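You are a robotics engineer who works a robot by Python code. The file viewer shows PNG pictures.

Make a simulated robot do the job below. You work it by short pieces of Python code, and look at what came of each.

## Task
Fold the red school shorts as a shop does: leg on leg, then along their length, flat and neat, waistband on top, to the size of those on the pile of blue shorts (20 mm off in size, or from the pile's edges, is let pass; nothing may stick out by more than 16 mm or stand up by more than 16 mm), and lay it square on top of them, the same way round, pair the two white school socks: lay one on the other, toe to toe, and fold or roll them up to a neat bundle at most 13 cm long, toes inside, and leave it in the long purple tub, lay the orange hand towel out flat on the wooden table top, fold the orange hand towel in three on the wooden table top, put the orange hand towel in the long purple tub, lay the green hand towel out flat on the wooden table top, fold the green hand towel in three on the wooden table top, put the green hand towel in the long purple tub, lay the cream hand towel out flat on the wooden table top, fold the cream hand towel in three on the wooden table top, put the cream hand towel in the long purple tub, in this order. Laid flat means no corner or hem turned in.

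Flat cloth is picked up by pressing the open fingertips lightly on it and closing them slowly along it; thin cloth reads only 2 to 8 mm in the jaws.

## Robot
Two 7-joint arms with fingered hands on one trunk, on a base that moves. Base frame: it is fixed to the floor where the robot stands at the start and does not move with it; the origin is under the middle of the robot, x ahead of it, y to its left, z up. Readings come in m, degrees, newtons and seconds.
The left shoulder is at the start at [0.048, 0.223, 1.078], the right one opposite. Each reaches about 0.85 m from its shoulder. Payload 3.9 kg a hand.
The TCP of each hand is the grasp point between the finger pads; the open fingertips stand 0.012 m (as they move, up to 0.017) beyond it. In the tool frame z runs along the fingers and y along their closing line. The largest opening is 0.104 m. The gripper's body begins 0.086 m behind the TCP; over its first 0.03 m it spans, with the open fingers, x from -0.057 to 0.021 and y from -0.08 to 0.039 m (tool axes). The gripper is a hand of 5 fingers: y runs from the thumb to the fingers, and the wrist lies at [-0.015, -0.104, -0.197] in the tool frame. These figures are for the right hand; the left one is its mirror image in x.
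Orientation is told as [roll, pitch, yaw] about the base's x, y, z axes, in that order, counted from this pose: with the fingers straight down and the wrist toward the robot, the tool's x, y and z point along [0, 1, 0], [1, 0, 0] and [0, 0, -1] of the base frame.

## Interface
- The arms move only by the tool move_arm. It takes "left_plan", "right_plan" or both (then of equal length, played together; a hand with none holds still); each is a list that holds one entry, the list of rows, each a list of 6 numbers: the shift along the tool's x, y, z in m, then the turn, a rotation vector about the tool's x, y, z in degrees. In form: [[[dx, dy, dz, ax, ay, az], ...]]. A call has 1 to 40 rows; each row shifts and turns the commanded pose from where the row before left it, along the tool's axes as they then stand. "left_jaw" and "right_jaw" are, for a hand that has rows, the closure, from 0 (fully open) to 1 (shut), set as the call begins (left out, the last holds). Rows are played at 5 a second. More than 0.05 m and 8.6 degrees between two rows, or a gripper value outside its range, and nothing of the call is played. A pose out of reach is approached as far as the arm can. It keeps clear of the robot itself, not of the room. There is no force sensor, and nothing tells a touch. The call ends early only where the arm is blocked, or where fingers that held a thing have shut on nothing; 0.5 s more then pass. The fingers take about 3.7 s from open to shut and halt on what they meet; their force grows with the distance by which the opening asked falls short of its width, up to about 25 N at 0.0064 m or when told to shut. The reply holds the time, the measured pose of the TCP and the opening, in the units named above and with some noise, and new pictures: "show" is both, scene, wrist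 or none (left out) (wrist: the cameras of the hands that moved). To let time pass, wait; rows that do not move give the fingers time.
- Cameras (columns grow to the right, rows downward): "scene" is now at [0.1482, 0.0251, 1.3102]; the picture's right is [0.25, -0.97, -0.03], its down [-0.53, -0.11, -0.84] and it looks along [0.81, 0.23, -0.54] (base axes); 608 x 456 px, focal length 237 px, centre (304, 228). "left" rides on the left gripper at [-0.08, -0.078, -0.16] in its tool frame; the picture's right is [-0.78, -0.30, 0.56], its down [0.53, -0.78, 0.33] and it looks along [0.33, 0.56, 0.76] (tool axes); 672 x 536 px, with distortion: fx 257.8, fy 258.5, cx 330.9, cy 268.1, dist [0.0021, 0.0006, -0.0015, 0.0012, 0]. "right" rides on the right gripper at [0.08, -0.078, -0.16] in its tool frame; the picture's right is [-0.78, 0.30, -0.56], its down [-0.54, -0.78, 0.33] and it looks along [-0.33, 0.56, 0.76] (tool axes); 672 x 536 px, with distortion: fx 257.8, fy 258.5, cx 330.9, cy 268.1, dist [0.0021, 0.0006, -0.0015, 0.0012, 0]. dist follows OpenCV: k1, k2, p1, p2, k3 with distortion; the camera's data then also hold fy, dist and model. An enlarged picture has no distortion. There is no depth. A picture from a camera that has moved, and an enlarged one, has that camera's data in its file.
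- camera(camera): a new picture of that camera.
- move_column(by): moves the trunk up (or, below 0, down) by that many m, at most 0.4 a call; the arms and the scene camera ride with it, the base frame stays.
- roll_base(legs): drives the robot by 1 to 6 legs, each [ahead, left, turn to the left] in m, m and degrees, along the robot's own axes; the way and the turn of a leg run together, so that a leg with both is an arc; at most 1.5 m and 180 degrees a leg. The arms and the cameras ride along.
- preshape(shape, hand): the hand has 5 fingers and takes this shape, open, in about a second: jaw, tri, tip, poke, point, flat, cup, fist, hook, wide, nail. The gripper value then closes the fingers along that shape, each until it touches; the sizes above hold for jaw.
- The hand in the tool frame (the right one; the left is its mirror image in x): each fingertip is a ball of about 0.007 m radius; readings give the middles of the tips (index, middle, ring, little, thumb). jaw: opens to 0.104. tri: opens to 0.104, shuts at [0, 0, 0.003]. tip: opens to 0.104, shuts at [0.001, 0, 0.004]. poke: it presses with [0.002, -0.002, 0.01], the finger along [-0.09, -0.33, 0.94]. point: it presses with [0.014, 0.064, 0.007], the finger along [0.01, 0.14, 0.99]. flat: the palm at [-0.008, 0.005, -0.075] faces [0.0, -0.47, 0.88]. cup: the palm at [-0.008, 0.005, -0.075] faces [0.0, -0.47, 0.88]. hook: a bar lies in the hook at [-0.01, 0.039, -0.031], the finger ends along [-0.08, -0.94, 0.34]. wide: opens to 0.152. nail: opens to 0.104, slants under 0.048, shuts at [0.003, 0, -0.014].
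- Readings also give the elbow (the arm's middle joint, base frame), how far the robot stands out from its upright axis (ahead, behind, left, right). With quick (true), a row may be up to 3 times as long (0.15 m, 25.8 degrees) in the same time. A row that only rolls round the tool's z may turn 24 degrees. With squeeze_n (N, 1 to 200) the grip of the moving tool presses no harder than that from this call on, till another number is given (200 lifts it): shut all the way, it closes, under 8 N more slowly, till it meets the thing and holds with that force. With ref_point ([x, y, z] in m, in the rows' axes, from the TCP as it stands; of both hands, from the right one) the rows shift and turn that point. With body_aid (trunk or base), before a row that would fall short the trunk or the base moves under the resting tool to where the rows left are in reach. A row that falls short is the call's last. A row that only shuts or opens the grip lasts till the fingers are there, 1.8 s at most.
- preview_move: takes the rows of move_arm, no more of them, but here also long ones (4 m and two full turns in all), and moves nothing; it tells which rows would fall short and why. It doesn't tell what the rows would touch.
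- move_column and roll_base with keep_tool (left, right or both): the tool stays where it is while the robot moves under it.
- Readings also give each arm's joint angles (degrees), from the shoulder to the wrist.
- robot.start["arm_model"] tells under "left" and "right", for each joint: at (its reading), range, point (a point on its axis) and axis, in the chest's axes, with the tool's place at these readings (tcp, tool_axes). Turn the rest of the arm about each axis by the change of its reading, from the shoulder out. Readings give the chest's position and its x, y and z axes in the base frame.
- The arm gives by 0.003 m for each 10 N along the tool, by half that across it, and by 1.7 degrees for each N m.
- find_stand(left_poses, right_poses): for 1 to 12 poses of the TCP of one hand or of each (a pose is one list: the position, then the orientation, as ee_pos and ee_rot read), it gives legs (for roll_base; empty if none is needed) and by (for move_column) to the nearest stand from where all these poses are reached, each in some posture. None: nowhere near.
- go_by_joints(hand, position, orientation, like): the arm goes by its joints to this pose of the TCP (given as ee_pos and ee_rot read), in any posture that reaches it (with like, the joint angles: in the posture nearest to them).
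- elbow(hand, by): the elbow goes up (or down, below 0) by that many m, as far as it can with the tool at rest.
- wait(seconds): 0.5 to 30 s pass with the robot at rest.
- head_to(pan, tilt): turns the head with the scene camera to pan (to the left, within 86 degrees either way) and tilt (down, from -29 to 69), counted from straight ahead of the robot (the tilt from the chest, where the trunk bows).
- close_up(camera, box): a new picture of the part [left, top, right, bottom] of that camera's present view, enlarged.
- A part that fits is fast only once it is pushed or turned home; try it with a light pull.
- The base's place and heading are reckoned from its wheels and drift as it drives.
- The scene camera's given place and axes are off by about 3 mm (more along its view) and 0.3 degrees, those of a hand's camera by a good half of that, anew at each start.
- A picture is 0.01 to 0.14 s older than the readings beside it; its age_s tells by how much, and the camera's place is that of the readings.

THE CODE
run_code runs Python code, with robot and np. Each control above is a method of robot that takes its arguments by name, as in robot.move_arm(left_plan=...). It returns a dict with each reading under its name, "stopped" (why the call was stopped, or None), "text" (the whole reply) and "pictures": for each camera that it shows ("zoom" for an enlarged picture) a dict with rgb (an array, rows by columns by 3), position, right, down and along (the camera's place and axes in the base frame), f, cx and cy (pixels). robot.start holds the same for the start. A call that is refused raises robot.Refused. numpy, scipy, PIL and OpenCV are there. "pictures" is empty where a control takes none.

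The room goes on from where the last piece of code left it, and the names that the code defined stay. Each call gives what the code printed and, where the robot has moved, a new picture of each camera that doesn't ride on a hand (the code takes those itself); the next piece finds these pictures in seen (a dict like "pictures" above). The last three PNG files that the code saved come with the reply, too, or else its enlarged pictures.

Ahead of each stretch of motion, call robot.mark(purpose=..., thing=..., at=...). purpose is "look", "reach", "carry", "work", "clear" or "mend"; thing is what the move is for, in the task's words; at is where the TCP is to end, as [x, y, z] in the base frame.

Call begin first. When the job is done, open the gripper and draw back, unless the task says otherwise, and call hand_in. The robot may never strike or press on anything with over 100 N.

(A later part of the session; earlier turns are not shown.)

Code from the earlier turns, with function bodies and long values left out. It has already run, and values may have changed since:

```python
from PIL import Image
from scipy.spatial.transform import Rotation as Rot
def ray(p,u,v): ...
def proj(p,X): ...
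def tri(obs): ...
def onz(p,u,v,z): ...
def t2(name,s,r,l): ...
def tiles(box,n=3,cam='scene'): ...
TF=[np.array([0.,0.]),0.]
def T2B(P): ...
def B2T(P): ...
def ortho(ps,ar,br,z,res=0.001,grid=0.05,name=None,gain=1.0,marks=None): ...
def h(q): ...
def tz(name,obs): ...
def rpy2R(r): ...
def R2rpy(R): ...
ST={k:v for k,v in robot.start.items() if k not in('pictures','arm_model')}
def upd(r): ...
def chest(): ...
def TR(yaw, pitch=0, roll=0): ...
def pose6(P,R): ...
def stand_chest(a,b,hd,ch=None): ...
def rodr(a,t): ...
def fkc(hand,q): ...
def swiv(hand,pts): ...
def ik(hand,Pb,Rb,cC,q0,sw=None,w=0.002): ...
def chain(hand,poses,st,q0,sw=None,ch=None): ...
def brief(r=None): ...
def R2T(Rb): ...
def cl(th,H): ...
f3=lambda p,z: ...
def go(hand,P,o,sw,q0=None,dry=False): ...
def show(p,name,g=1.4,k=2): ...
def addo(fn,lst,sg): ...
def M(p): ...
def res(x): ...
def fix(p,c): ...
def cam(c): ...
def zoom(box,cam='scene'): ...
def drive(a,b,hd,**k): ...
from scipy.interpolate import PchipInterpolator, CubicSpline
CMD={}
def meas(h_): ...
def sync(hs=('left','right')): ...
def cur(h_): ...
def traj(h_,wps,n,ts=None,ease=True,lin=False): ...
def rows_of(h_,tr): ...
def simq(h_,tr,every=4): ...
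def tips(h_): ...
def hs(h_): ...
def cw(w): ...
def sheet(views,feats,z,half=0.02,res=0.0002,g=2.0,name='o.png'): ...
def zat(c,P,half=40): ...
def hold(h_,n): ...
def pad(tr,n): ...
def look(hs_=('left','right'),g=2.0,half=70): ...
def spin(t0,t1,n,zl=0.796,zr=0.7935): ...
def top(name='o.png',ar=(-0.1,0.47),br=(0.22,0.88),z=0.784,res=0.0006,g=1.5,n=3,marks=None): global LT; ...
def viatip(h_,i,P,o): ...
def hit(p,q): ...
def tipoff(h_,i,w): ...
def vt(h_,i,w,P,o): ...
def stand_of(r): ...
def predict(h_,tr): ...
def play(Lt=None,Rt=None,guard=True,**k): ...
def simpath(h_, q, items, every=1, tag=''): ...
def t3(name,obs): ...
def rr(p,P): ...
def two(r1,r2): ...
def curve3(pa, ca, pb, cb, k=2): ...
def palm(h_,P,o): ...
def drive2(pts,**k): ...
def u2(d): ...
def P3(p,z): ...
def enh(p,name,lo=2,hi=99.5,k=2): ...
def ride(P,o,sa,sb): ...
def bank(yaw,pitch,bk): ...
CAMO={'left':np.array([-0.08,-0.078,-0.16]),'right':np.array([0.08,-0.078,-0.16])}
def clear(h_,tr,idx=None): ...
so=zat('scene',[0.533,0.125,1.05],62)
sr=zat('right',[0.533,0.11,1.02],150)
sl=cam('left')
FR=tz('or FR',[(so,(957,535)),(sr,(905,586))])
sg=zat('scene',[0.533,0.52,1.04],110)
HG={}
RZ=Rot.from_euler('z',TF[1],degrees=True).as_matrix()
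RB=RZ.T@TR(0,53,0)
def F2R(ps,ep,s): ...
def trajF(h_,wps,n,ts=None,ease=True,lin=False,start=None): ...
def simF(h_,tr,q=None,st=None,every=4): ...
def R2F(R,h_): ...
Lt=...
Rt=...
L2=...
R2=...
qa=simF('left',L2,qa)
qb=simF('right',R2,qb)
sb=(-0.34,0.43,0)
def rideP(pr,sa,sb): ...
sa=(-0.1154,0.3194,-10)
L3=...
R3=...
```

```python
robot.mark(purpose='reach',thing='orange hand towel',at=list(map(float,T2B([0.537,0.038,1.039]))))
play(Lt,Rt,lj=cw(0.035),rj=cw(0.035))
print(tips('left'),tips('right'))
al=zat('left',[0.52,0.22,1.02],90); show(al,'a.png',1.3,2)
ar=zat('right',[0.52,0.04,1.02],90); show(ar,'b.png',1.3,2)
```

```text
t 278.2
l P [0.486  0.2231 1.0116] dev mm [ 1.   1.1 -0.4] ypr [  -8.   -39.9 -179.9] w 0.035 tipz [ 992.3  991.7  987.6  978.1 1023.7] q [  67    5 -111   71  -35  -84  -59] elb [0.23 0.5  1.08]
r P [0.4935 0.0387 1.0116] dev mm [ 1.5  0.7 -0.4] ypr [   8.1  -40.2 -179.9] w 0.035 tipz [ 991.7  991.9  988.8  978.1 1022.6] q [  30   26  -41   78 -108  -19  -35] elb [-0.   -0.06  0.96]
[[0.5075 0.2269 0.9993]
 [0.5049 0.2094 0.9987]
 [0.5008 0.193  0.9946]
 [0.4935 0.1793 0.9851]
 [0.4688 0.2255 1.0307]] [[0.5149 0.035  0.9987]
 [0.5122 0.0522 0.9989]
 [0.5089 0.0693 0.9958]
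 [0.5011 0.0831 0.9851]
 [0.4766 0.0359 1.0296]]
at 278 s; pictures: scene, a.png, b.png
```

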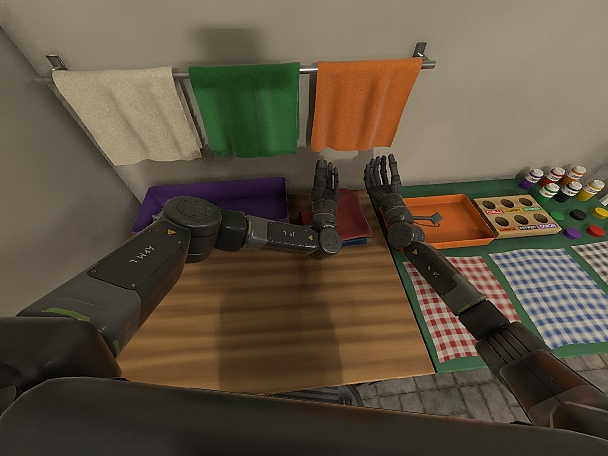

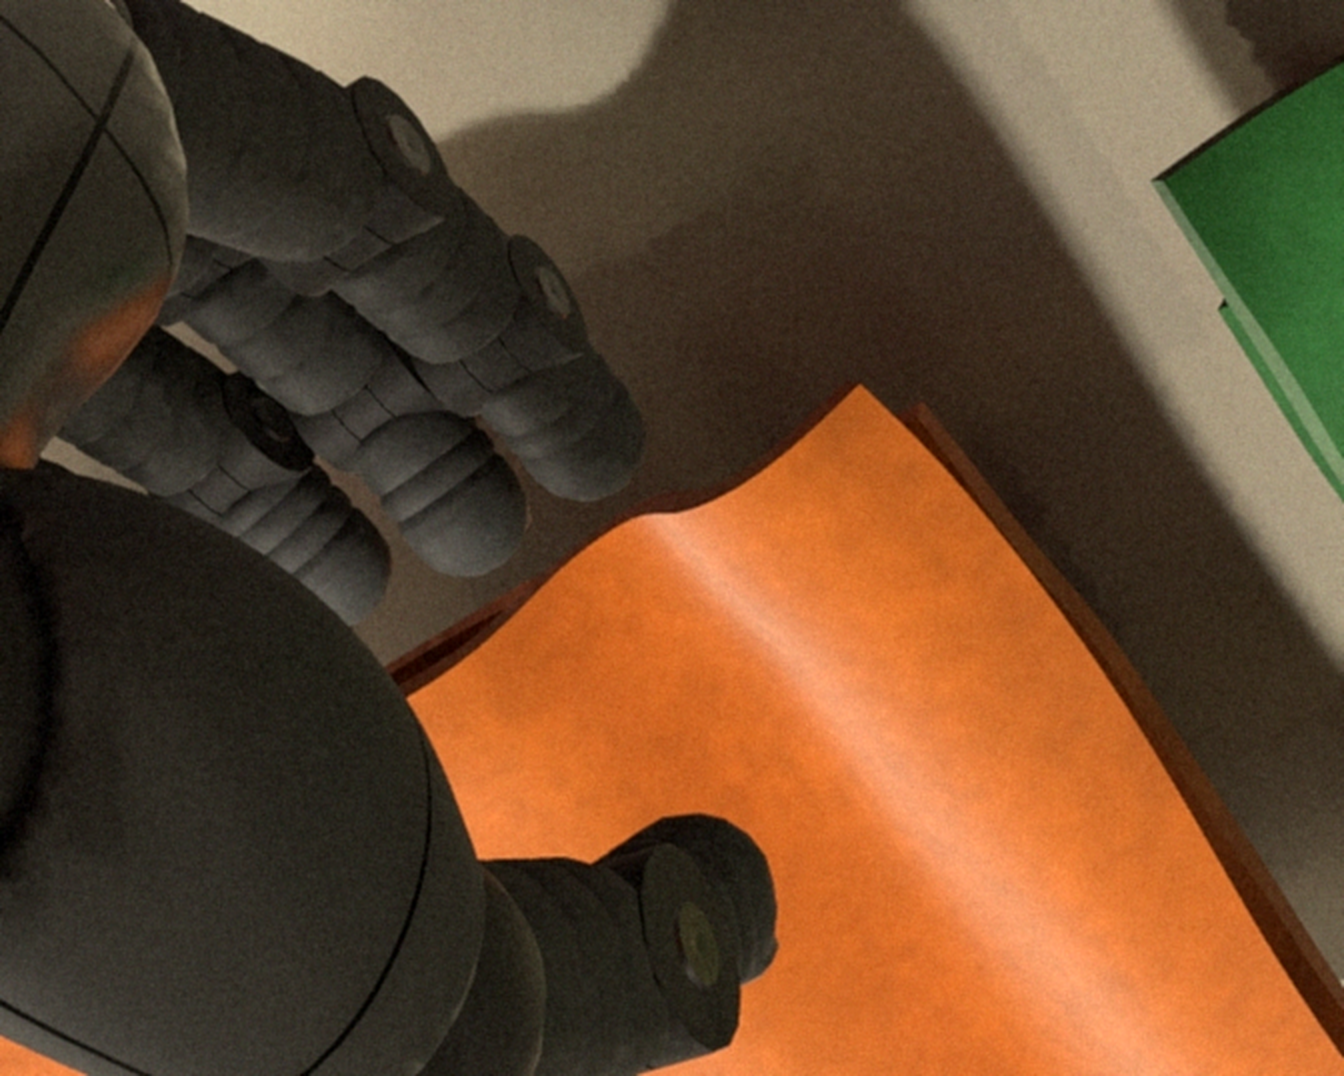

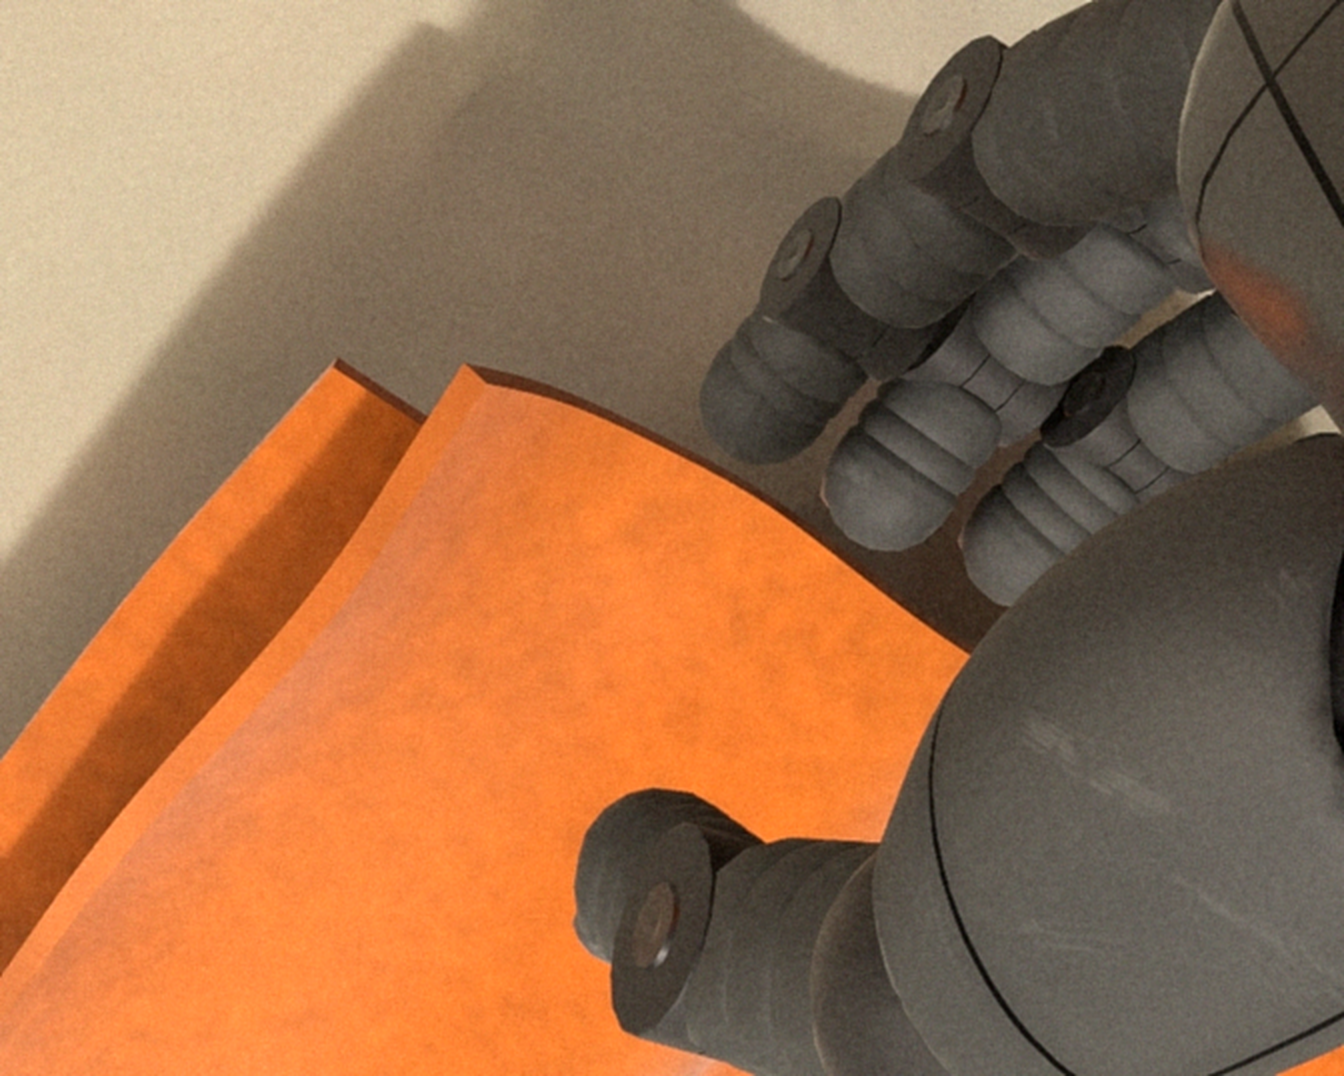

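```python
tz('FR',[(ar,(480,380)),(so,(955,535))]); BR=tz('BR',[(ar,(338,362)),(sr,(975,530))])
FL=tz('FL',[(al,(861,386)),(so,(186,567))])
for z in(1.034,1.038,1.042): print('BL',B2T(onz(al,*h((922,405)),z)),'back mid',B2T(onz(al,*h((500,597)),z)))
for uv in((780,450),(720,495),(650,514),(590,545),(500,620),(420,688)): print(uv,B2T(onz(al,*h(uv),FL[2])))
for uv in((560,400),(700,465),(850,560),(960,648)): print(uv,B2T(onz(ar,*h(uv),1.0193)))
for w in(0.035,0.05): print([np.round(tipoff('left',i,w),4) for i in(0,1,2,4)])
```

```text
FR [0.5332 0.0156 1.02  ] [0.0006, 0.0006]
BR [0.5611 0.0113 1.0386] [0.0012, 0.0012]
FL [0.5345 0.2434 1.0206] [0.0009, 0.0009]
BL [0.5513 0.2424 1.034 ] back mid [0.5622 0.1659 1.034 ]
BL [0.5603 0.2389 1.038 ] back mid [0.5716 0.1592 1.038 ]
BL [0.5693 0.2354 1.042 ] back mid [0.581  0.1525 1.042 ]
(780, 450) [0.529  0.2335 1.0206]
(720, 495) [0.5257 0.2252 1.0206]
(650, 514) [0.5308 0.2132 1.0206]
(590, 545) [0.5313 0.2033 1.0206]
(500, 620) [0.524  0.1905 1.0206]
(420, 688) [0.5172 0.1794 1.0206]
(560, 400) [0.5368 0.0261 1.0193]
(700, 465) [0.5403 0.048  1.0193]
(850, 560) [0.5371 0.0717 1.0193]
(960, 648) [0.5293 0.0879 1.0193]
[array([-0.006 ,  0.0245,  0.004 ]), array([0.011 , 0.0245, 0.004 ]), array([0.027 , 0.0245, 0.    ]), array([ 0.    , -0.0245,  0.0035])]
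[array([-0.006,  0.032,  0.004]), array([0.011, 0.032, 0.004]), array([0.027, 0.032, 0.   ]), array([ 0.    , -0.032 ,  0.0035])]
at 278 s; pictures: none, as the robot has not moved
```

```python
Lt=trajF('left',[((0.534,0.222,1.014),None),((0.5395,0.222,1.022),None),((0.539,0.222,1.038),None)],8,ts=[.6,.76,1])
Rt=trajF('right',[((0.537,0.037,1.013),None),((0.5425,0.037,1.021),None),((0.542,0.037,1.036),None)],8,ts=[.6,.76,1])
play(Lt,Rt,lj=cw(0.045),rj=cw(0.045),quiet=True)
al=zat('left',[0.535,0.22,1.03],75); ar=zat('right',[0.535,0.04,1.03],75)
Image.fromarray(np.clip(np.hstack([al['rgb'],ar['rgb']])*1.3,0,255).astype(np.uint8)).save('a.png')
print(tips('left'),tips('right'))
```

```text
[[0.5656 0.2247 1.0214]
 [0.5635 0.2073 1.0218]
 [0.5591 0.1925 1.0186]
 [0.5496 0.1794 1.008 ]
 [0.5198 0.2259 1.0588]] [[0.5692 0.0353 1.0196]
 [0.5654 0.0516 1.0194]
 [0.5619 0.0692 1.016 ]
 [0.5534 0.0834 1.0062]
 [0.522  0.0344 1.0574]]
at 280 s; pictures: scene, a.png
```

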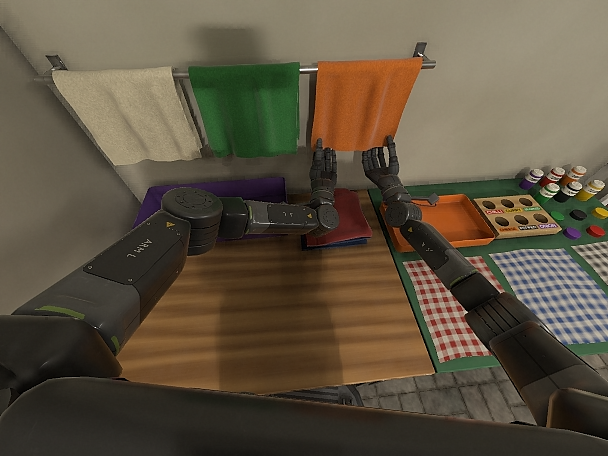

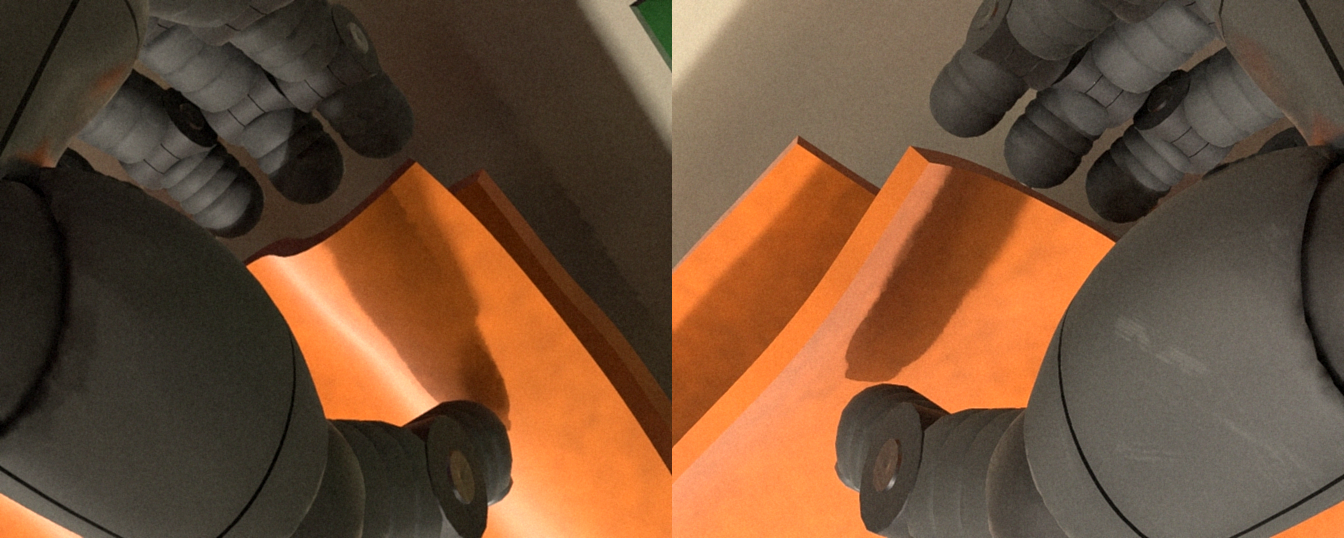

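```python
Lt=trajF('left',[((0.531,0.222,1.0395),None),((0.527,0.222,1.044),None)],8,ts=[.5,1],ease=False)
Rt=trajF('right',[((0.535,0.037,1.038),None),((0.531,0.037,1.043),None)],8,ts=[.5,1],ease=False)
play(pad(Lt,10),pad(Rt,10),lj=1,rj=1)
def two(P1,P2,half=75,g=1.3,name='a.png'):
    global al,ar
    al=zat('left',P1,half); ar=zat('right',P2,half)
    Image.fromarray(np.clip(np.hstack([al['rgb'],ar['rgb']])*g,0,255).astype(np.uint8)).save(name)
two(B2T(meas('left')[0]),B2T(meas('right')[0]))
```

```text
t 282.6
l P [0.5287 0.2224 1.0431] dev mm [ 1.7  0.4 -0.9] ypr [  -8.   -39.9 -179.9] w 0.0 tipz [1036.6 1037.8 1035.8 1025.8 1046. ] q [  71    5 -109   66  -33  -78  -59] elb [0.24 0.5  1.1 ]
r P [0.5321 0.0377 1.0425] dev mm [ 1.1  0.7 -0.5] ypr [   8.   -40.2 -180. ] w 0.0 tipz [1036.3 1036.8 1036.2 1025.7 1045.9] q [  37   24  -41   72 -107  -16  -35] elb [ 0.03 -0.05  0.98]
at 283 s; pictures: scene, a.png
```

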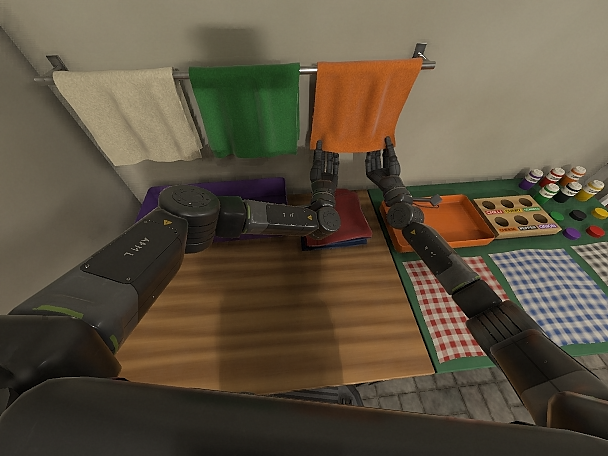

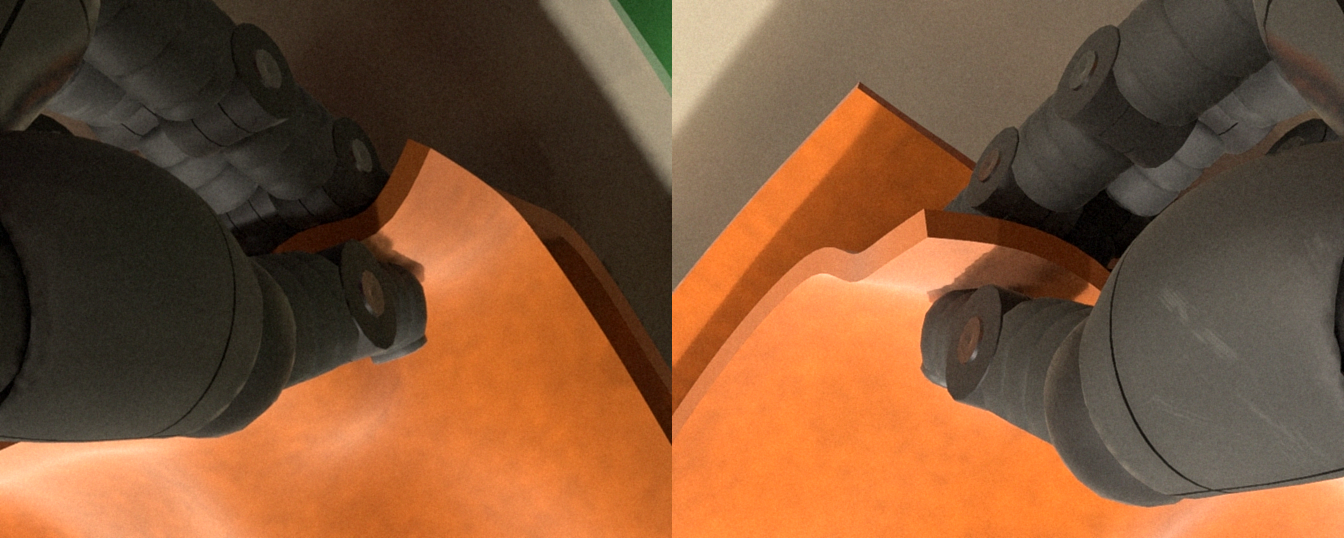

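```python
robot.mark(purpose='carry',thing='orange hand towel',at=list(map(float,T2B([0.012,0.335,0.803]))))
Lt=trajF('left',[((0.46,0.221,1.065),(-9,10,180)),((0.395,0.217,1.14),(-11,4,180)),((0.37,0.211,1.225),(-12,-2,180)),((0.375,0.207,1.30),(-12,-6,180))],14)
Rt=trajF('right',[((0.462,0.034,1.065),(7,10,-180)),((0.395,0.029,1.14),(5,4,-180)),((0.37,0.023,1.225),(4,-2,-180)),((0.375,0.019,1.30),(4,-6,-180))],14)
simF('left',Lt,every=7); simF('right',Rt,every=7)
play(Lt,Rt)
```

```text
l 6 [0.396 0.217 1.138] [-11.   4. 180.] q [  79   12 -102  109  -19  -99  -81] e 0.000 0.0 elb [0.26 0.53 1.14] wr [0.18 0.24 1.09] cam [0.24 0.33 1.09] sw 90
l 13 [0.375 0.207 1.3  ] [-12.  -6. 180.] q [  93   10  -78  115   11 -105  -99] e 0.000 0.0 elb [0.27 0.51 1.23] wr [0.15 0.24 1.29] cam [0.22 0.32 1.28] sw 86
r 6 [0.397 0.029 1.136] [   5.    4. -180.] q [ 37  53 -51 120 -27 -40 -97] e 0.000 0.0 elb [-0.05 -0.18  1.05] wr [0.18 0.03 1.08] cam [ 0.23 -0.07  1.09] sw 69
r 13 [0.375 0.019 1.3  ] [   4.   -6. -180.] q [  71   60  -50  129   28  -60 -121] e 0.000 0.0 elb [-0.01 -0.2   1.17] wr [0.15 0.02 1.29] cam [ 0.2  -0.07  1.28] sw 70
t 287.1
l P [0.3762 0.2079 1.2999] dev mm [ 1.2  0.9 -0.1] ypr [-12.1 -59.  179.7] w 0.0 tipz [1289.9 1292.9 1293.3 1285.4 1301.6] q [  93   10  -78  115   11 -105  -99] elb [0.26 0.52 1.23]
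r P [0.3766 0.0202 1.3   ] dev mm [1.6 1.2 0. ] ypr [  4.2 -58.9 180. ] w 0.0 tipz [1292.4 1290.  1293.2 1285.9 1303.4] q [  44   15   -2  129 -157   84    8] elb [ 0.08 -0.02  1.  ]
at 287 s; pictures: scene
```

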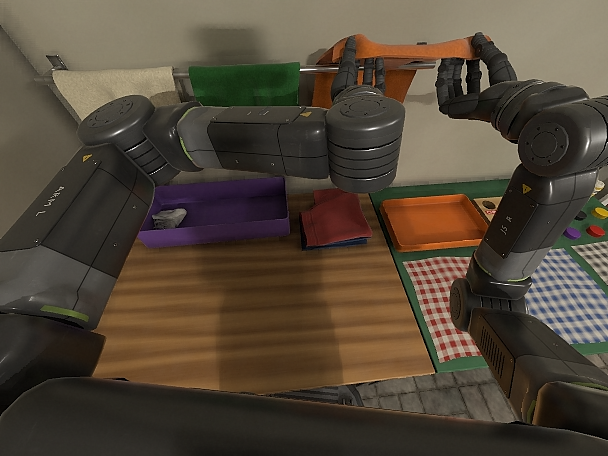

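```python
drive(-0.335,0.32,0); sync()
L3=trajF('left',[((0.41,0.525,1.21),(-8,-25,180)),((0.2,0.525,0.99),(-8,-40,180)),((0.012,0.525,0.803),(-8,-55,180))],24,ts=[.33,.66,1],ease=False)
R3=trajF('right',[((0.41,0.337,1.21),(8,-25,-180)),((0.2,0.337,0.99),(8,-40,-180)),((0.012,0.337,0.803),(8,-55,-180))],24,ts=[.33,.66,1],ease=False)
simF('left',L3); simF('right',R3)
pl=cam('left'); pr=cam('right'); Image.fromarray(np.clip(np.hstack([pl['rgb'],pr['rgb']])*1.3,0,255).astype(np.uint8)).save('a.png')
```

```text
leg [-0.219  -0.0186] 10.0
stopped: None t 289.4
l P [0.1666 0.2966 1.3009] ypr [ -2.1 -58.9 179.7] w 0.0 q [  93   10  -78  115   11 -105  -99] elb [0.004 0.581 1.233]
r P [0.2002 0.1118 1.3008] ypr [ 14.3 -58.8 179.9] w 0.0 q [  44   15   -2  129 -157   85    8] elb [-0.085  0.017  0.998]
base [-0.3346  0.323 ] 0.6 chest [-0.3591  0.3196  1.2158] pitch 0.9 out [0.55, 0.35, 0.32, 0.37] [-0.33, 0.061]
l 3 [0.348 0.455 1.268] [ -6. -16. 180.] q [  82   30  -63   94   25  -65 -125] e 0.000 0.0 elb [-0.03  0.69  1.18] wr [0.13 0.46 1.3 ] cam [0.18 0.55 1.28] sw 68
l 7 [0.41  0.525 1.209] [ -8. -25. 180.] q [  81   33  -63   77   41  -53 -142] e 0.000 0.0 elb [-0.04  0.71  1.18] wr [0.2  0.54 1.27] cam [0.25 0.63 1.25] sw 68
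l 11 [0.325 0.525 1.105] [ -8. -33. 180.] q [  70   43  -65   98   36  -60 -131] e 0.000 0.0 elb [-0.08  0.75  1.14] wr [0.12 0.54 1.2 ] cam [0.17 0.63 1.17] sw 72
l 15 [0.196 0.525 0.986] [ -8. -40. 180.] q [  55   54  -70  121   24  -65 -116] e 0.000 0.0 elb [-0.15  0.8   1.1 ] wr [0.   0.54 1.1 ] cam [0.05 0.63 1.07] sw 78
l 19 [0.101 0.525 0.89 ] [ -8. -48. 180.] q [  41   58  -76  129   12  -66 -108] e 0.000 0.0 elb [-0.19  0.81  1.07] wr [-0.07  0.53  1.03] cam [-0.03  0.62  1.  ] sw 81
l 23 [0.012 0.525 0.803] [ -8. -55. 180.] q [  29   58  -82  129    1  -66 -101] e 0.000 0.0 elb [-0.23  0.81  1.05] wr [-0.14  0.53  0.96] cam [-0.1   0.62  0.93] sw 83
r 3 [0.359 0.268 1.268] [  10.  -16. -180.] q [  74   15  -50   87 -164   69   44] e 0.000 0.0 elb [-0.01  0.03  1.14] wr [0.14 0.24 1.29] cam [0.2  0.16 1.28] sw 53
r 7 [0.41  0.337 1.209] [   8.  -25. -180.] q [  79    0  -55   61 -163   64   45] e 0.000 0.0 elb [0.01 0.11 1.16] wr [0.2  0.32 1.27] cam [0.25 0.23 1.25] sw 54
r 11 [0.325 0.337 1.105] [   8.  -33. -180.] q [  68    8  -61   84 -164   77   54] e 0.000 0.0 elb [-0.01  0.07  1.1 ] wr [0.12 0.32 1.2 ] cam [0.17 0.23 1.17] sw 57
r 15 [0.196 0.337 0.986] [   8.  -40. -180.] q [  63   16  -81  106 -164   86   77] e 0.000 0.0 elb [-0.03  0.03  1.07] wr [0.   0.33 1.1 ] cam [0.05 0.24 1.07] sw 69
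r 19 [0.101 0.337 0.89 ] [   8.  -48. -180.] q [  62   16  -99  112 -164   89   94] e 0.000 0.0 elb [-0.04  0.03  1.06] wr [-0.07  0.33  1.03] cam [-0.03  0.24  1.  ] sw 77
r 23 [0.012 0.337 0.803] [   8.  -55. -180.] q [  60   11 -114  112 -164   88  110] e 0.000 0.0 elb [-0.04  0.06  1.04] wr [-0.14  0.33  0.96] cam [-0.1   0.24  0.93] sw 80
at 291 s; pictures: scene, a.png
```

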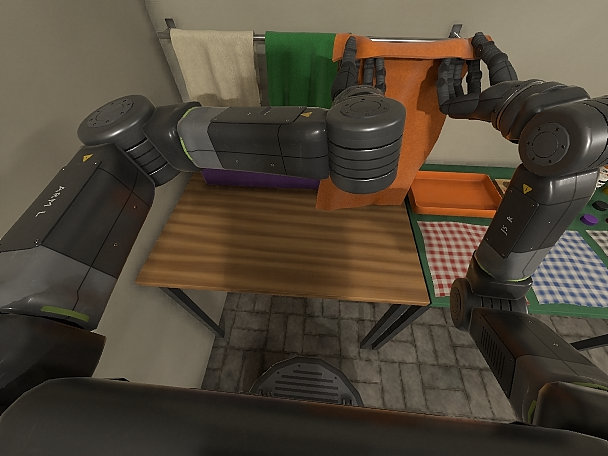

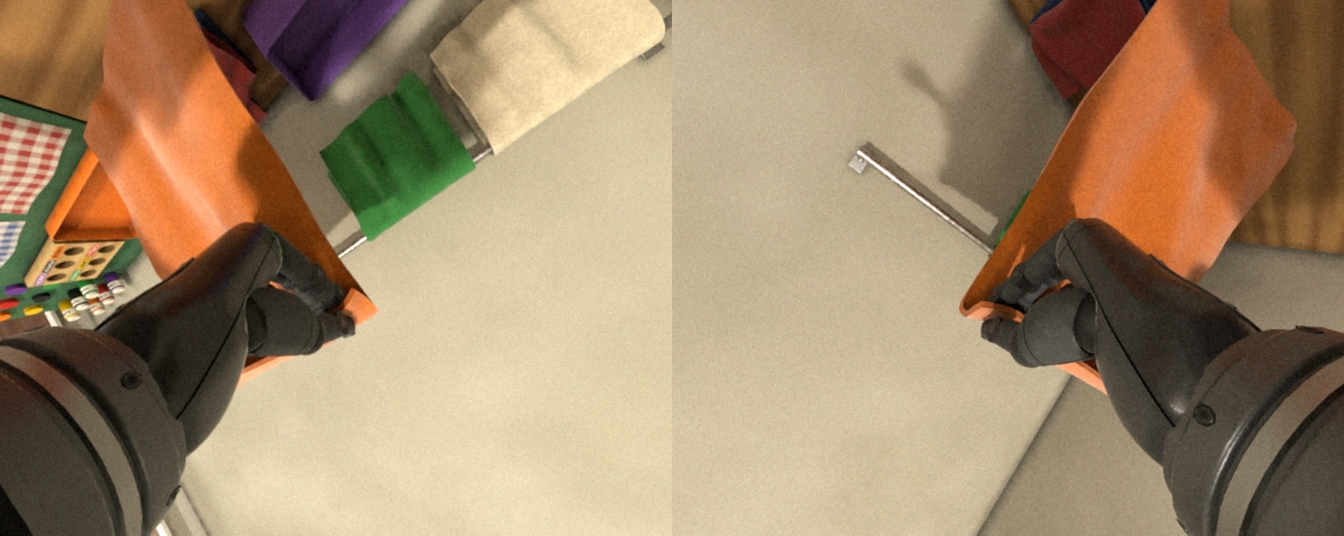

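```python
qL=np.array(ST['left_joint angles'])
for sw in(60,45,30):
    q,e,er,pts,s_=ik('left',*CMD['left'],chest(),qL,sw); print(sw,np.round(q),e,pts[3]); simF('left',L3,q,every=8)
play(L3,R3,dry=True)
c=zat('scene',[0.2,0.2,1.0],130); show(c,'c.png',1.2,2)
pl=cam('left'); pr=cam('right'); Image.fromarray(np.clip(np.hstack([pl['rgb'],pr['rgb']])*1.3,0,255).astype(np.uint8)).save('a.png')
```

```text
60 [  74.    3.  -61.  115.   -8. -105. -121.] 2.8418151818589507e-08 [-0.0041  0.5415  1.1301]
l 7 [0.41  0.525 1.209] [ -8. -25. 180.] q [  72   27  -45   77   34  -60 -153] e 0.000 0.0 elb [-0.04  0.68  1.13] wr [0.2  0.54 1.27] cam [0.25 0.63 1.25] sw 51
l 15 [0.196 0.525 0.986] [ -8. -40. 180.] q [  38   47  -48  121   23  -71 -130] e 0.000 0.0 elb [-0.17  0.77  1.04] wr [0.   0.54 1.1 ] cam [0.05 0.63 1.07] sw 63
l 23 [0.012 0.525 0.803] [ -8. -55. 180.] q [   9   54  -59  129    1  -66 -115] e 0.000 0.0 elb [-0.28  0.8   1.01] wr [-0.14  0.53  0.96] cam [-0.1   0.62  0.93] sw 69
45 [  64.   -4.  -53.  115.  -18. -102. -135.] 5.133645654115063e-08 [-0.025   0.5051  1.079 ]
l 7 [0.41  0.525 1.209] [ -8. -25. 180.] q [  66   20  -30   77   26  -65 -162] e 0.000 0.0 elb [-0.03  0.64  1.1 ] wr [0.2  0.54 1.27] cam [0.25 0.63 1.25] sw 35
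l 15 [0.196 0.525 0.986] [ -8. -40. 180.] q [  25   36  -30  121   19  -76 -145] e 0.000 0.0 elb [-0.19  0.73  0.98] wr [0.   0.54 1.1 ] cam [0.05 0.63 1.07] sw 45
l 23 [0.012 0.525 0.803] [ -8. -55. 180.] q [  -9   43  -36  129    2  -67 -134] e 0.000 0.0 elb [-0.35  0.76  0.97] wr [-0.14  0.53  0.96] cam [-0.1   0.62  0.93] sw 51
30 [  55.  -12.  -45.  115.  -27.  -97. -147.] 7.310869766004955e-08 [-0.0559  0.4617  1.0399]
l 7 [0.41  0.525 1.209] [ -8. -25. 180.] q [  62   12  -17   77   19  -69 -172] e 0.000 0.0 elb [-0.03  0.6   1.08] wr [0.2  0.54 1.27] cam [0.25 0.63 1.25] sw 21
l 15 [0.196 0.525 0.986] [ -8. -40. 180.] q [  18   21  -17  121   14  -81 -162] e 0.000 0.0 elb [-0.21  0.66  0.93] wr [0.   0.54 1.1 ] cam [0.05 0.63 1.07] sw 26
l 23 [0.012 0.525 0.803] [ -8. -55. 180.] q [ -19   26  -19  129    3  -67 -156] e 0.000 0.0 elb [-0.41  0.68  0.93] wr [-0.14  0.53  0.96] cam [-0.1   0.62  0.93] sw 29
left max step 0.045 m 2.4 deg
right max step 0.045 m 2.4 deg
every row is in reach
  l 3 [  84   27  -66  102   19  -75 -117] e 0.000 elb [-0.02  0.68  1.19] wr [0.08 0.41 1.3 ]
  l 7 [  83   33  -65   80   38  -54 -137] e 0.000 elb [-0.04  0.71  1.19] wr [0.18 0.53 1.28]
  l 11 [  78   38  -67   87   40  -56 -136] e 0.000 elb [-0.06  0.73  1.16] wr [0.16 0.54 1.23]
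  l 15 [  63   51  -70  114   30  -63 -120] e 0.000 elb [-0.12  0.79  1.12] wr [0.05 0.54 1.14]
  l 19 [  50   57  -75  126   18  -66 -110] e 0.000 elb [-0.17  0.81  1.09] wr [-0.04  0.54  1.06]
  l 23 [  37   58  -82  130    6  -66 -103] e 0.000 elb [-0.21  0.81  1.07] wr [-0.11  0.53  0.99]
  l 25 [  32   58  -85  129    0  -66 -100] e 0.000 elb [-0.22  0.81  1.05] wr [-0.14  0.53  0.96]
  r 3 [  67   20  -41  100 -164   72   39] e 0.000 elb [-0.02 -0.    1.1 ] wr [0.1 0.2 1.3]
  r 7 [  79    3  -55   66 -164   65   45] e 0.000 elb [0.01 0.1  1.16] wr [0.18 0.31 1.28]
  r 11 [  73    4  -57   72 -163   71   48] e 0.000 elb [-0.    0.09  1.13] wr [0.16 0.32 1.23]
  r 15 [  64   14  -72   99 -164   84   67] e 0.000 elb [-0.03  0.04  1.07] wr [0.05 0.32 1.14]
  r 19 [  63   17  -91  110 -164   88   86] e 0.000 elb [-0.04  0.02  1.06] wr [-0.04  0.33  1.06]
  r 23 [  62   13 -107  113 -164   89  103] e 0.000 elb [-0.04  0.04  1.05] wr [-0.11  0.33  0.99]
  r 25 [  60   11 -114  112 -164   88  110] e 0.000 elb [-0.04  0.06  1.04] wr [-0.14  0.33  0.96]
at 296 s; pictures: scene, c.png, a.png
```

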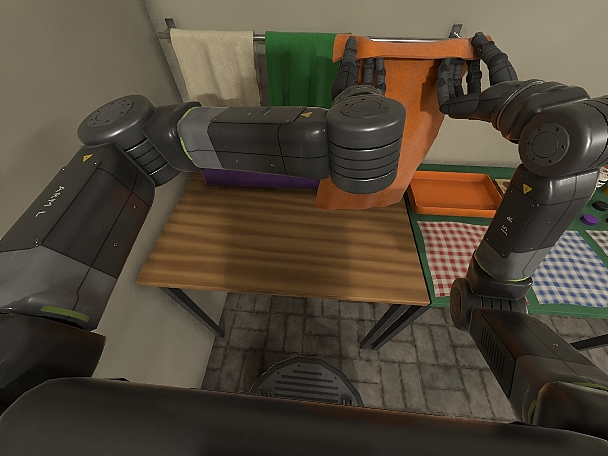

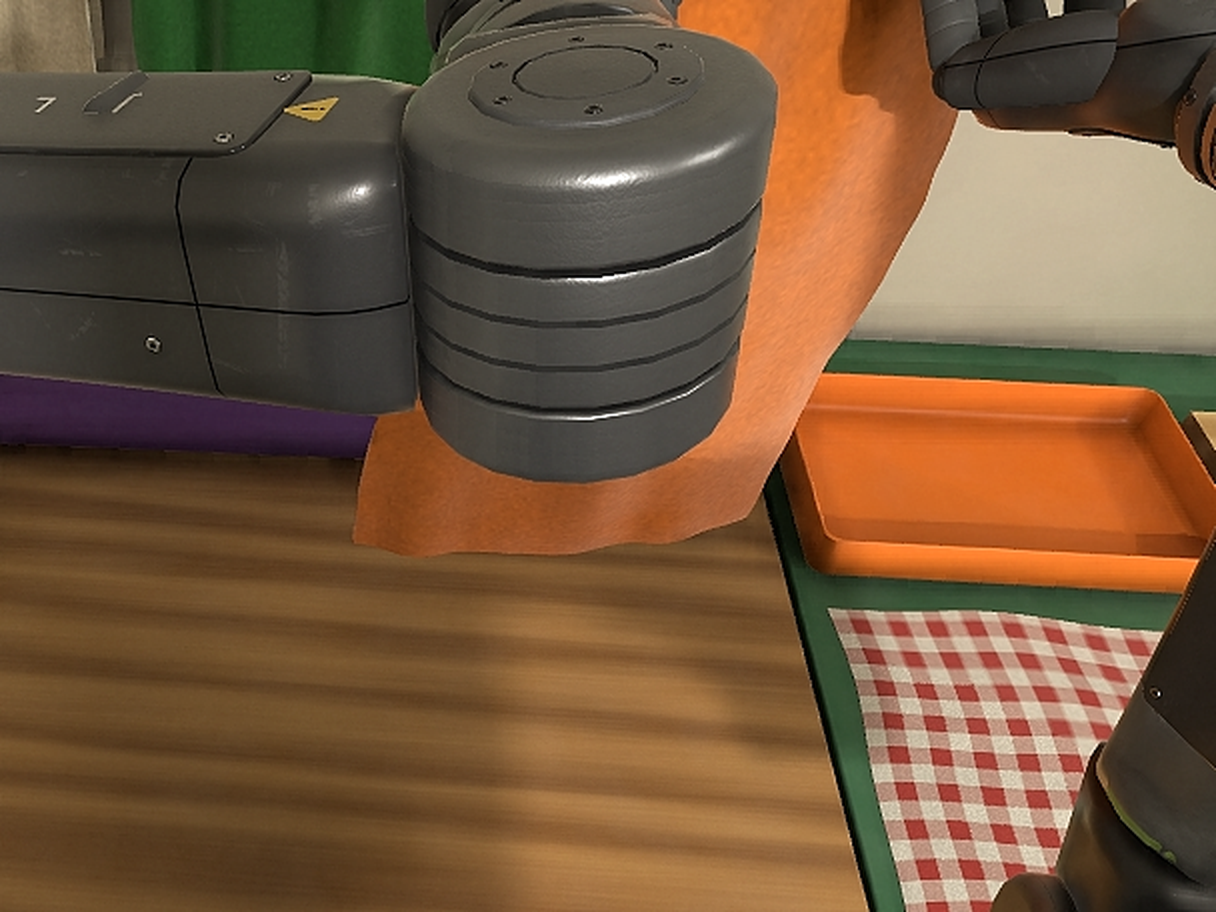

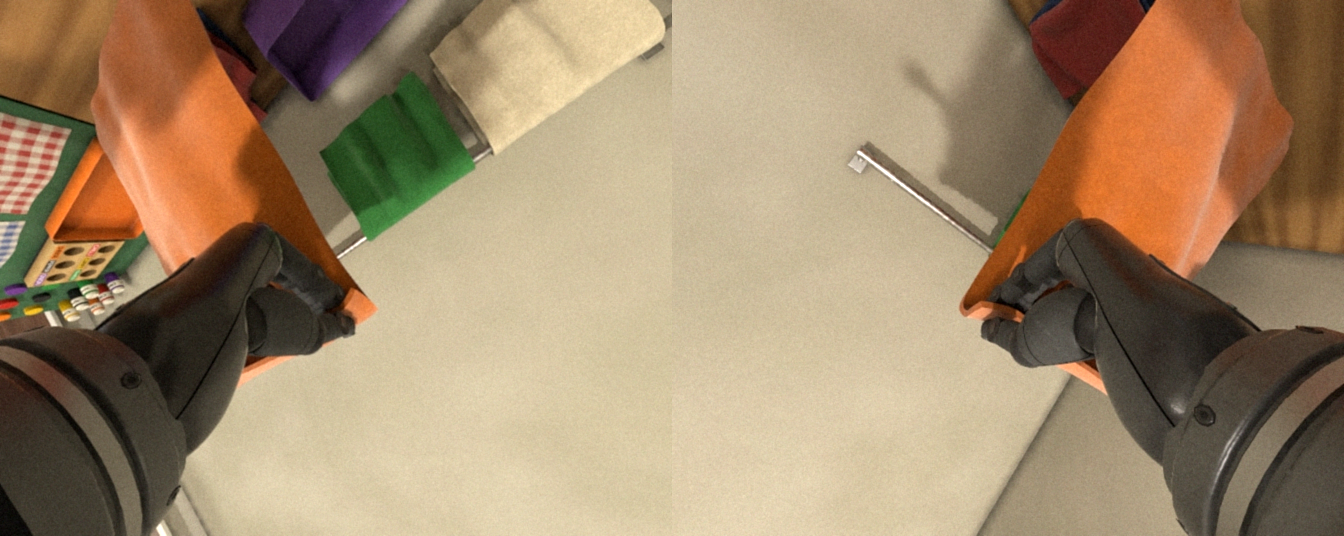

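```python
r=robot.elbow(hand='left',by=-0.17); upd(r); hs('left')
L3=trajF('left',[((0.24,0.47,1.285),(-5,-12,180)),((0.33,0.525,1.255),(-6,-18,180)),((0.385,0.527,1.225),(-6,-22,180))],18,ts=[.45,.75,1])
R3=trajF('right',[((0.25,0.283,1.285),(10,-12,-180)),((0.333,0.337,1.255),(9,-18,-180)),((0.388,0.339,1.225),(9,-22,-180))],18,ts=[.45,.75,1])
simF('left',L3,every=6)
play(L3,R3)
c=zat('scene',[0.39,0.43,0.85],80); show(c,'c.png',1.2,2)
pl=cam('left'); pr=cam('right'); Image.fromarray(np.clip(np.hstack([pl['rgb'],pr['rgb']])*1.3,0,255).astype(np.uint8)).save('a.png')
```

```text
l P [0.1681 0.2966 1.3004] dev mm [ 1.5  0.  -0.5] ypr [ -1.9 -59.1 179.8] w 0.0 tipz [1290.4 1293.6 1293.8 1285.8 1302.4] q [  60   -8  -49  115  -22 -100 -140] elb [-0.04  0.49  1.06]
l 5 [0.207 0.421 1.293] [ -4.  -9. 180.] q [  55    8  -32  123   -3  -94 -149] e 0.000 0.0 elb [-0.05  0.58  1.04] wr [-0.02  0.42  1.29] cam [0.04 0.51 1.29] sw 31
l 11 [0.32  0.523 1.259] [ -6. -17. 180.] q [  56   18  -19  103   16  -78 -161] e 0.000 0.0 elb [-0.05  0.64  1.05] wr [0.1  0.53 1.29] cam [0.15 0.62 1.28] sw 26
l 17 [0.385 0.527 1.225] [ -6. -22. 180.] q [  60   15  -21   85   18  -70 -165] e 0.000 0.0 elb [-0.04  0.62  1.07] wr [0.17 0.53 1.27] cam [0.22 0.62 1.26] sw 26
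t 303.2
l P [0.387  0.5271 1.2242] dev mm [ 2.   0.1 -0.8] ypr [  -5.8  -75.  -179.8] w 0.0 tipz [1211.3 1214.9 1217.2 1212.3 1225.2] q [  66   25  -36   85   25  -66 -152] elb [-0.04  0.67  1.1 ]
r P [0.3891 0.3392 1.2244] dev mm [ 1.1  0.2 -0.6] ypr [  8.6 -75.1 179.7] w 0.0 tipz [1214.6 1213.  1217.2 1213.2 1227.1] q [  93    9  -82   70 -149   60   65] elb [0.01 0.07 1.23]
at 304 s; pictures: scene, c.png, a.png
```

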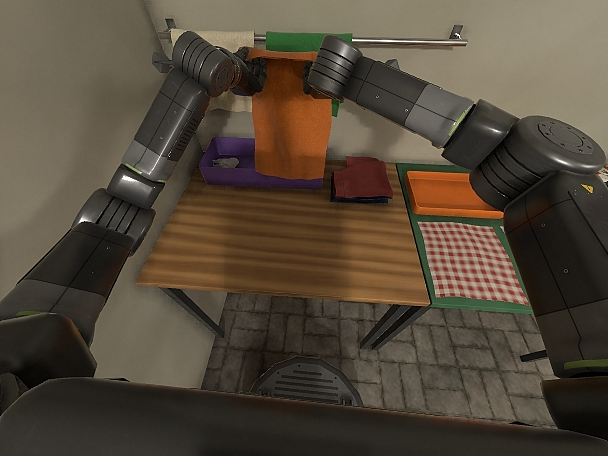

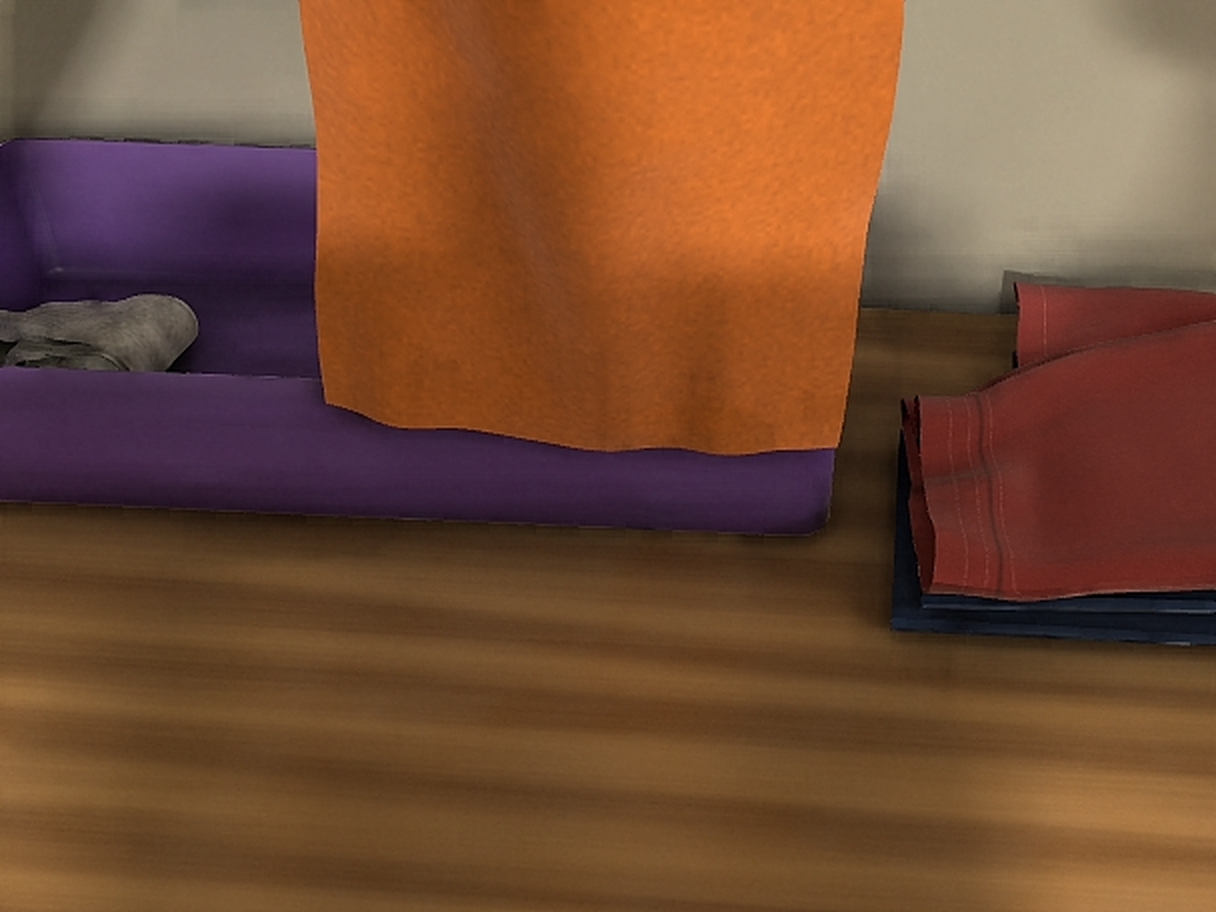

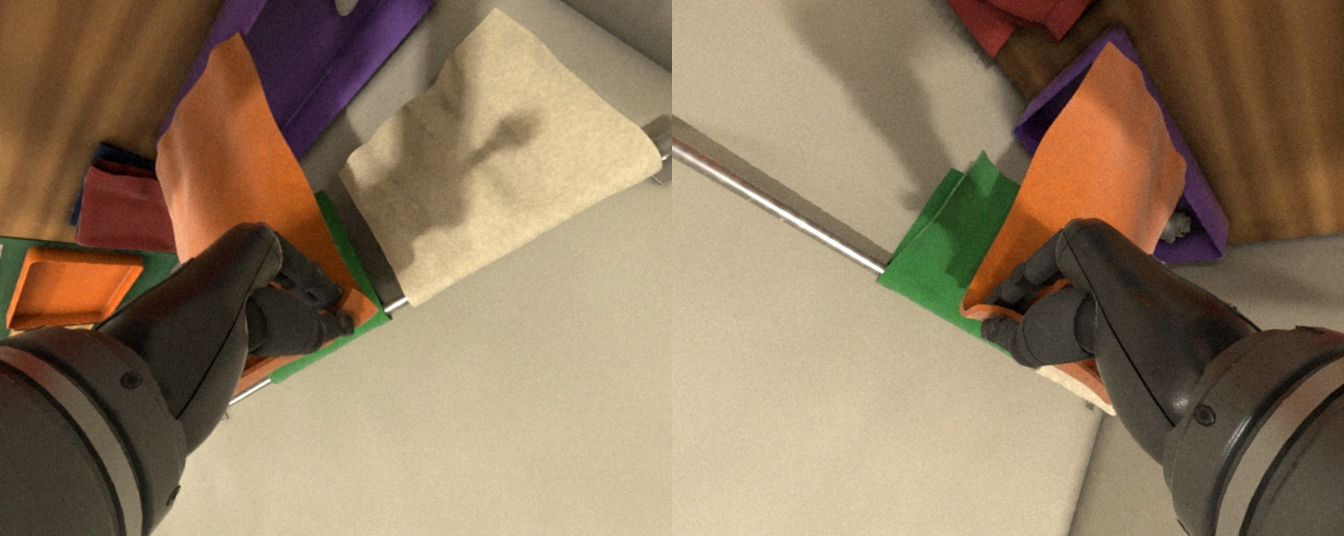

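```python
tz('tail L',[(pl,(480,66)),(c,(326,403))]); tz('tail R',[(pr,(878,82)),(c,(838,447))])
print([np.round(B2T(onz(c,*h(uv),.78))[:2],4) for uv in((330,517),(600,526),(790,534))])
e=zat('scene',[0.0,0.43,0.78],70); show(e,'a.png',1.4,2)
def lay(h_,b,ps,s,aend=0.014,z0=1.186,a0=0.392):
    wp=[((a0,b,z0),(ps,-24,s))]
    for f,ep in((0.12,-27),(0.35,-34),(0.6,-42),(0.82,-49)):
        wp.append(((a0-(z0-0.79)*f*1.0,b,z0-(z0-0.79)*f*0.985),(ps,ep,s)))
    wp.append(((aend+0.012,b,0.815),(ps,-53,s)))
    return wp
L3=trajF('left',lay('left',0.527,-3,180),28); R3=trajF('right',lay('right',0.339,9,-180),28)
simF('left',L3); simF('right',R3,every=7)
```

```text
tail L [0.4088 0.5674 0.8563] [0.0006, 0.0006]
tail R [0.415  0.3217 0.8446] [0.0007, 0.0007]
[array([0.4099, 0.5784]), array([0.4171, 0.4391]), array([0.4209, 0.3416])]
l 3 [0.389 0.527 1.177] [ -3. -25. 180.] q [  62   24  -37   85   20  -66 -149] e 0.000 0.0 elb [-0.05  0.67  1.08] wr [0.17 0.52 1.24] cam [0.22 0.62 1.22] sw 43
l 7 [0.327 0.527 1.122] [ -3. -28. 180.] q [  52   29  -37  100   19  -72 -144] e 0.000 0.0 elb [-0.08  0.7   1.05] wr [0.12 0.52 1.2 ] cam [0.16 0.62 1.18] sw 46
l 11 [0.258 0.527 1.054] [ -3. -34. 180.] q [  40   35  -37  113   17  -76 -138] e 0.000 0.0 elb [-0.13  0.72  1.01] wr [0.05 0.52 1.15] cam [0.1  0.62 1.12] sw 49
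l 15 [0.183 0.527 0.98 ] [ -3. -40. 180.] q [  28   40  -39  124   14  -78 -132] e 0.000 0.0 elb [-0.19  0.74  0.99] wr [-0.01  0.52  1.09] cam [0.03 0.62 1.07] sw 51
l 19 [0.113 0.527 0.912] [ -3. -45. 180.] q [  15   43  -41  130    8  -77 -127] e 0.000 0.0 elb [-0.24  0.76  0.98] wr [-0.07  0.52  1.04] cam [-0.03  0.61  1.01] sw 54
l 23 [0.058 0.527 0.855] [ -3. -50. 180.] q [   6   46  -44  131    2  -74 -123] e 0.000 0.0 elb [-0.29  0.77  0.98] wr [-0.11  0.52  1.  ] cam [-0.08  0.61  0.97] sw 55
l 27 [0.026 0.527 0.815] [ -3. -53. 180.] q [   1   46  -46  129   -2  -71 -121] e 0.000 0.0 elb [-0.31  0.77  0.98] wr [-0.14  0.52  0.97] cam [-0.1   0.61  0.93] sw 55
r 6 [0.343 0.339 1.138] [   9.  -27. -180.] q [  86   13  -85   83 -154   66   73] e 0.000 0.0 elb [0.01 0.04 1.19] wr [0.13 0.32 1.21] cam [0.19 0.23 1.19] sw 84
r 13 [0.22  0.339 1.017] [   9.  -37. -180.] q [  76   17  -91  105 -159   80   85] e 0.000 0.0 elb [-0.01  0.02  1.13] wr [0.02 0.32 1.12] cam [0.07 0.23 1.09] sw 83
r 20 [0.097 0.339 0.897] [   9.  -47. -180.] q [  65   16 -102  114 -164   89   97] e 0.000 0.0 elb [-0.03  0.03  1.07] wr [-0.08  0.33  1.03] cam [-0.03  0.24  1.  ] sw 80
r 27 [0.026 0.339 0.815] [   9.  -53. -180.] q [  63   10 -116  113 -164   87  111] e 0.000 0.0 elb [-0.03  0.06  1.06] wr [-0.14  0.33  0.97] cam [-0.09  0.24  0.93] sw 84
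at 304 s; pictures: a.png
```

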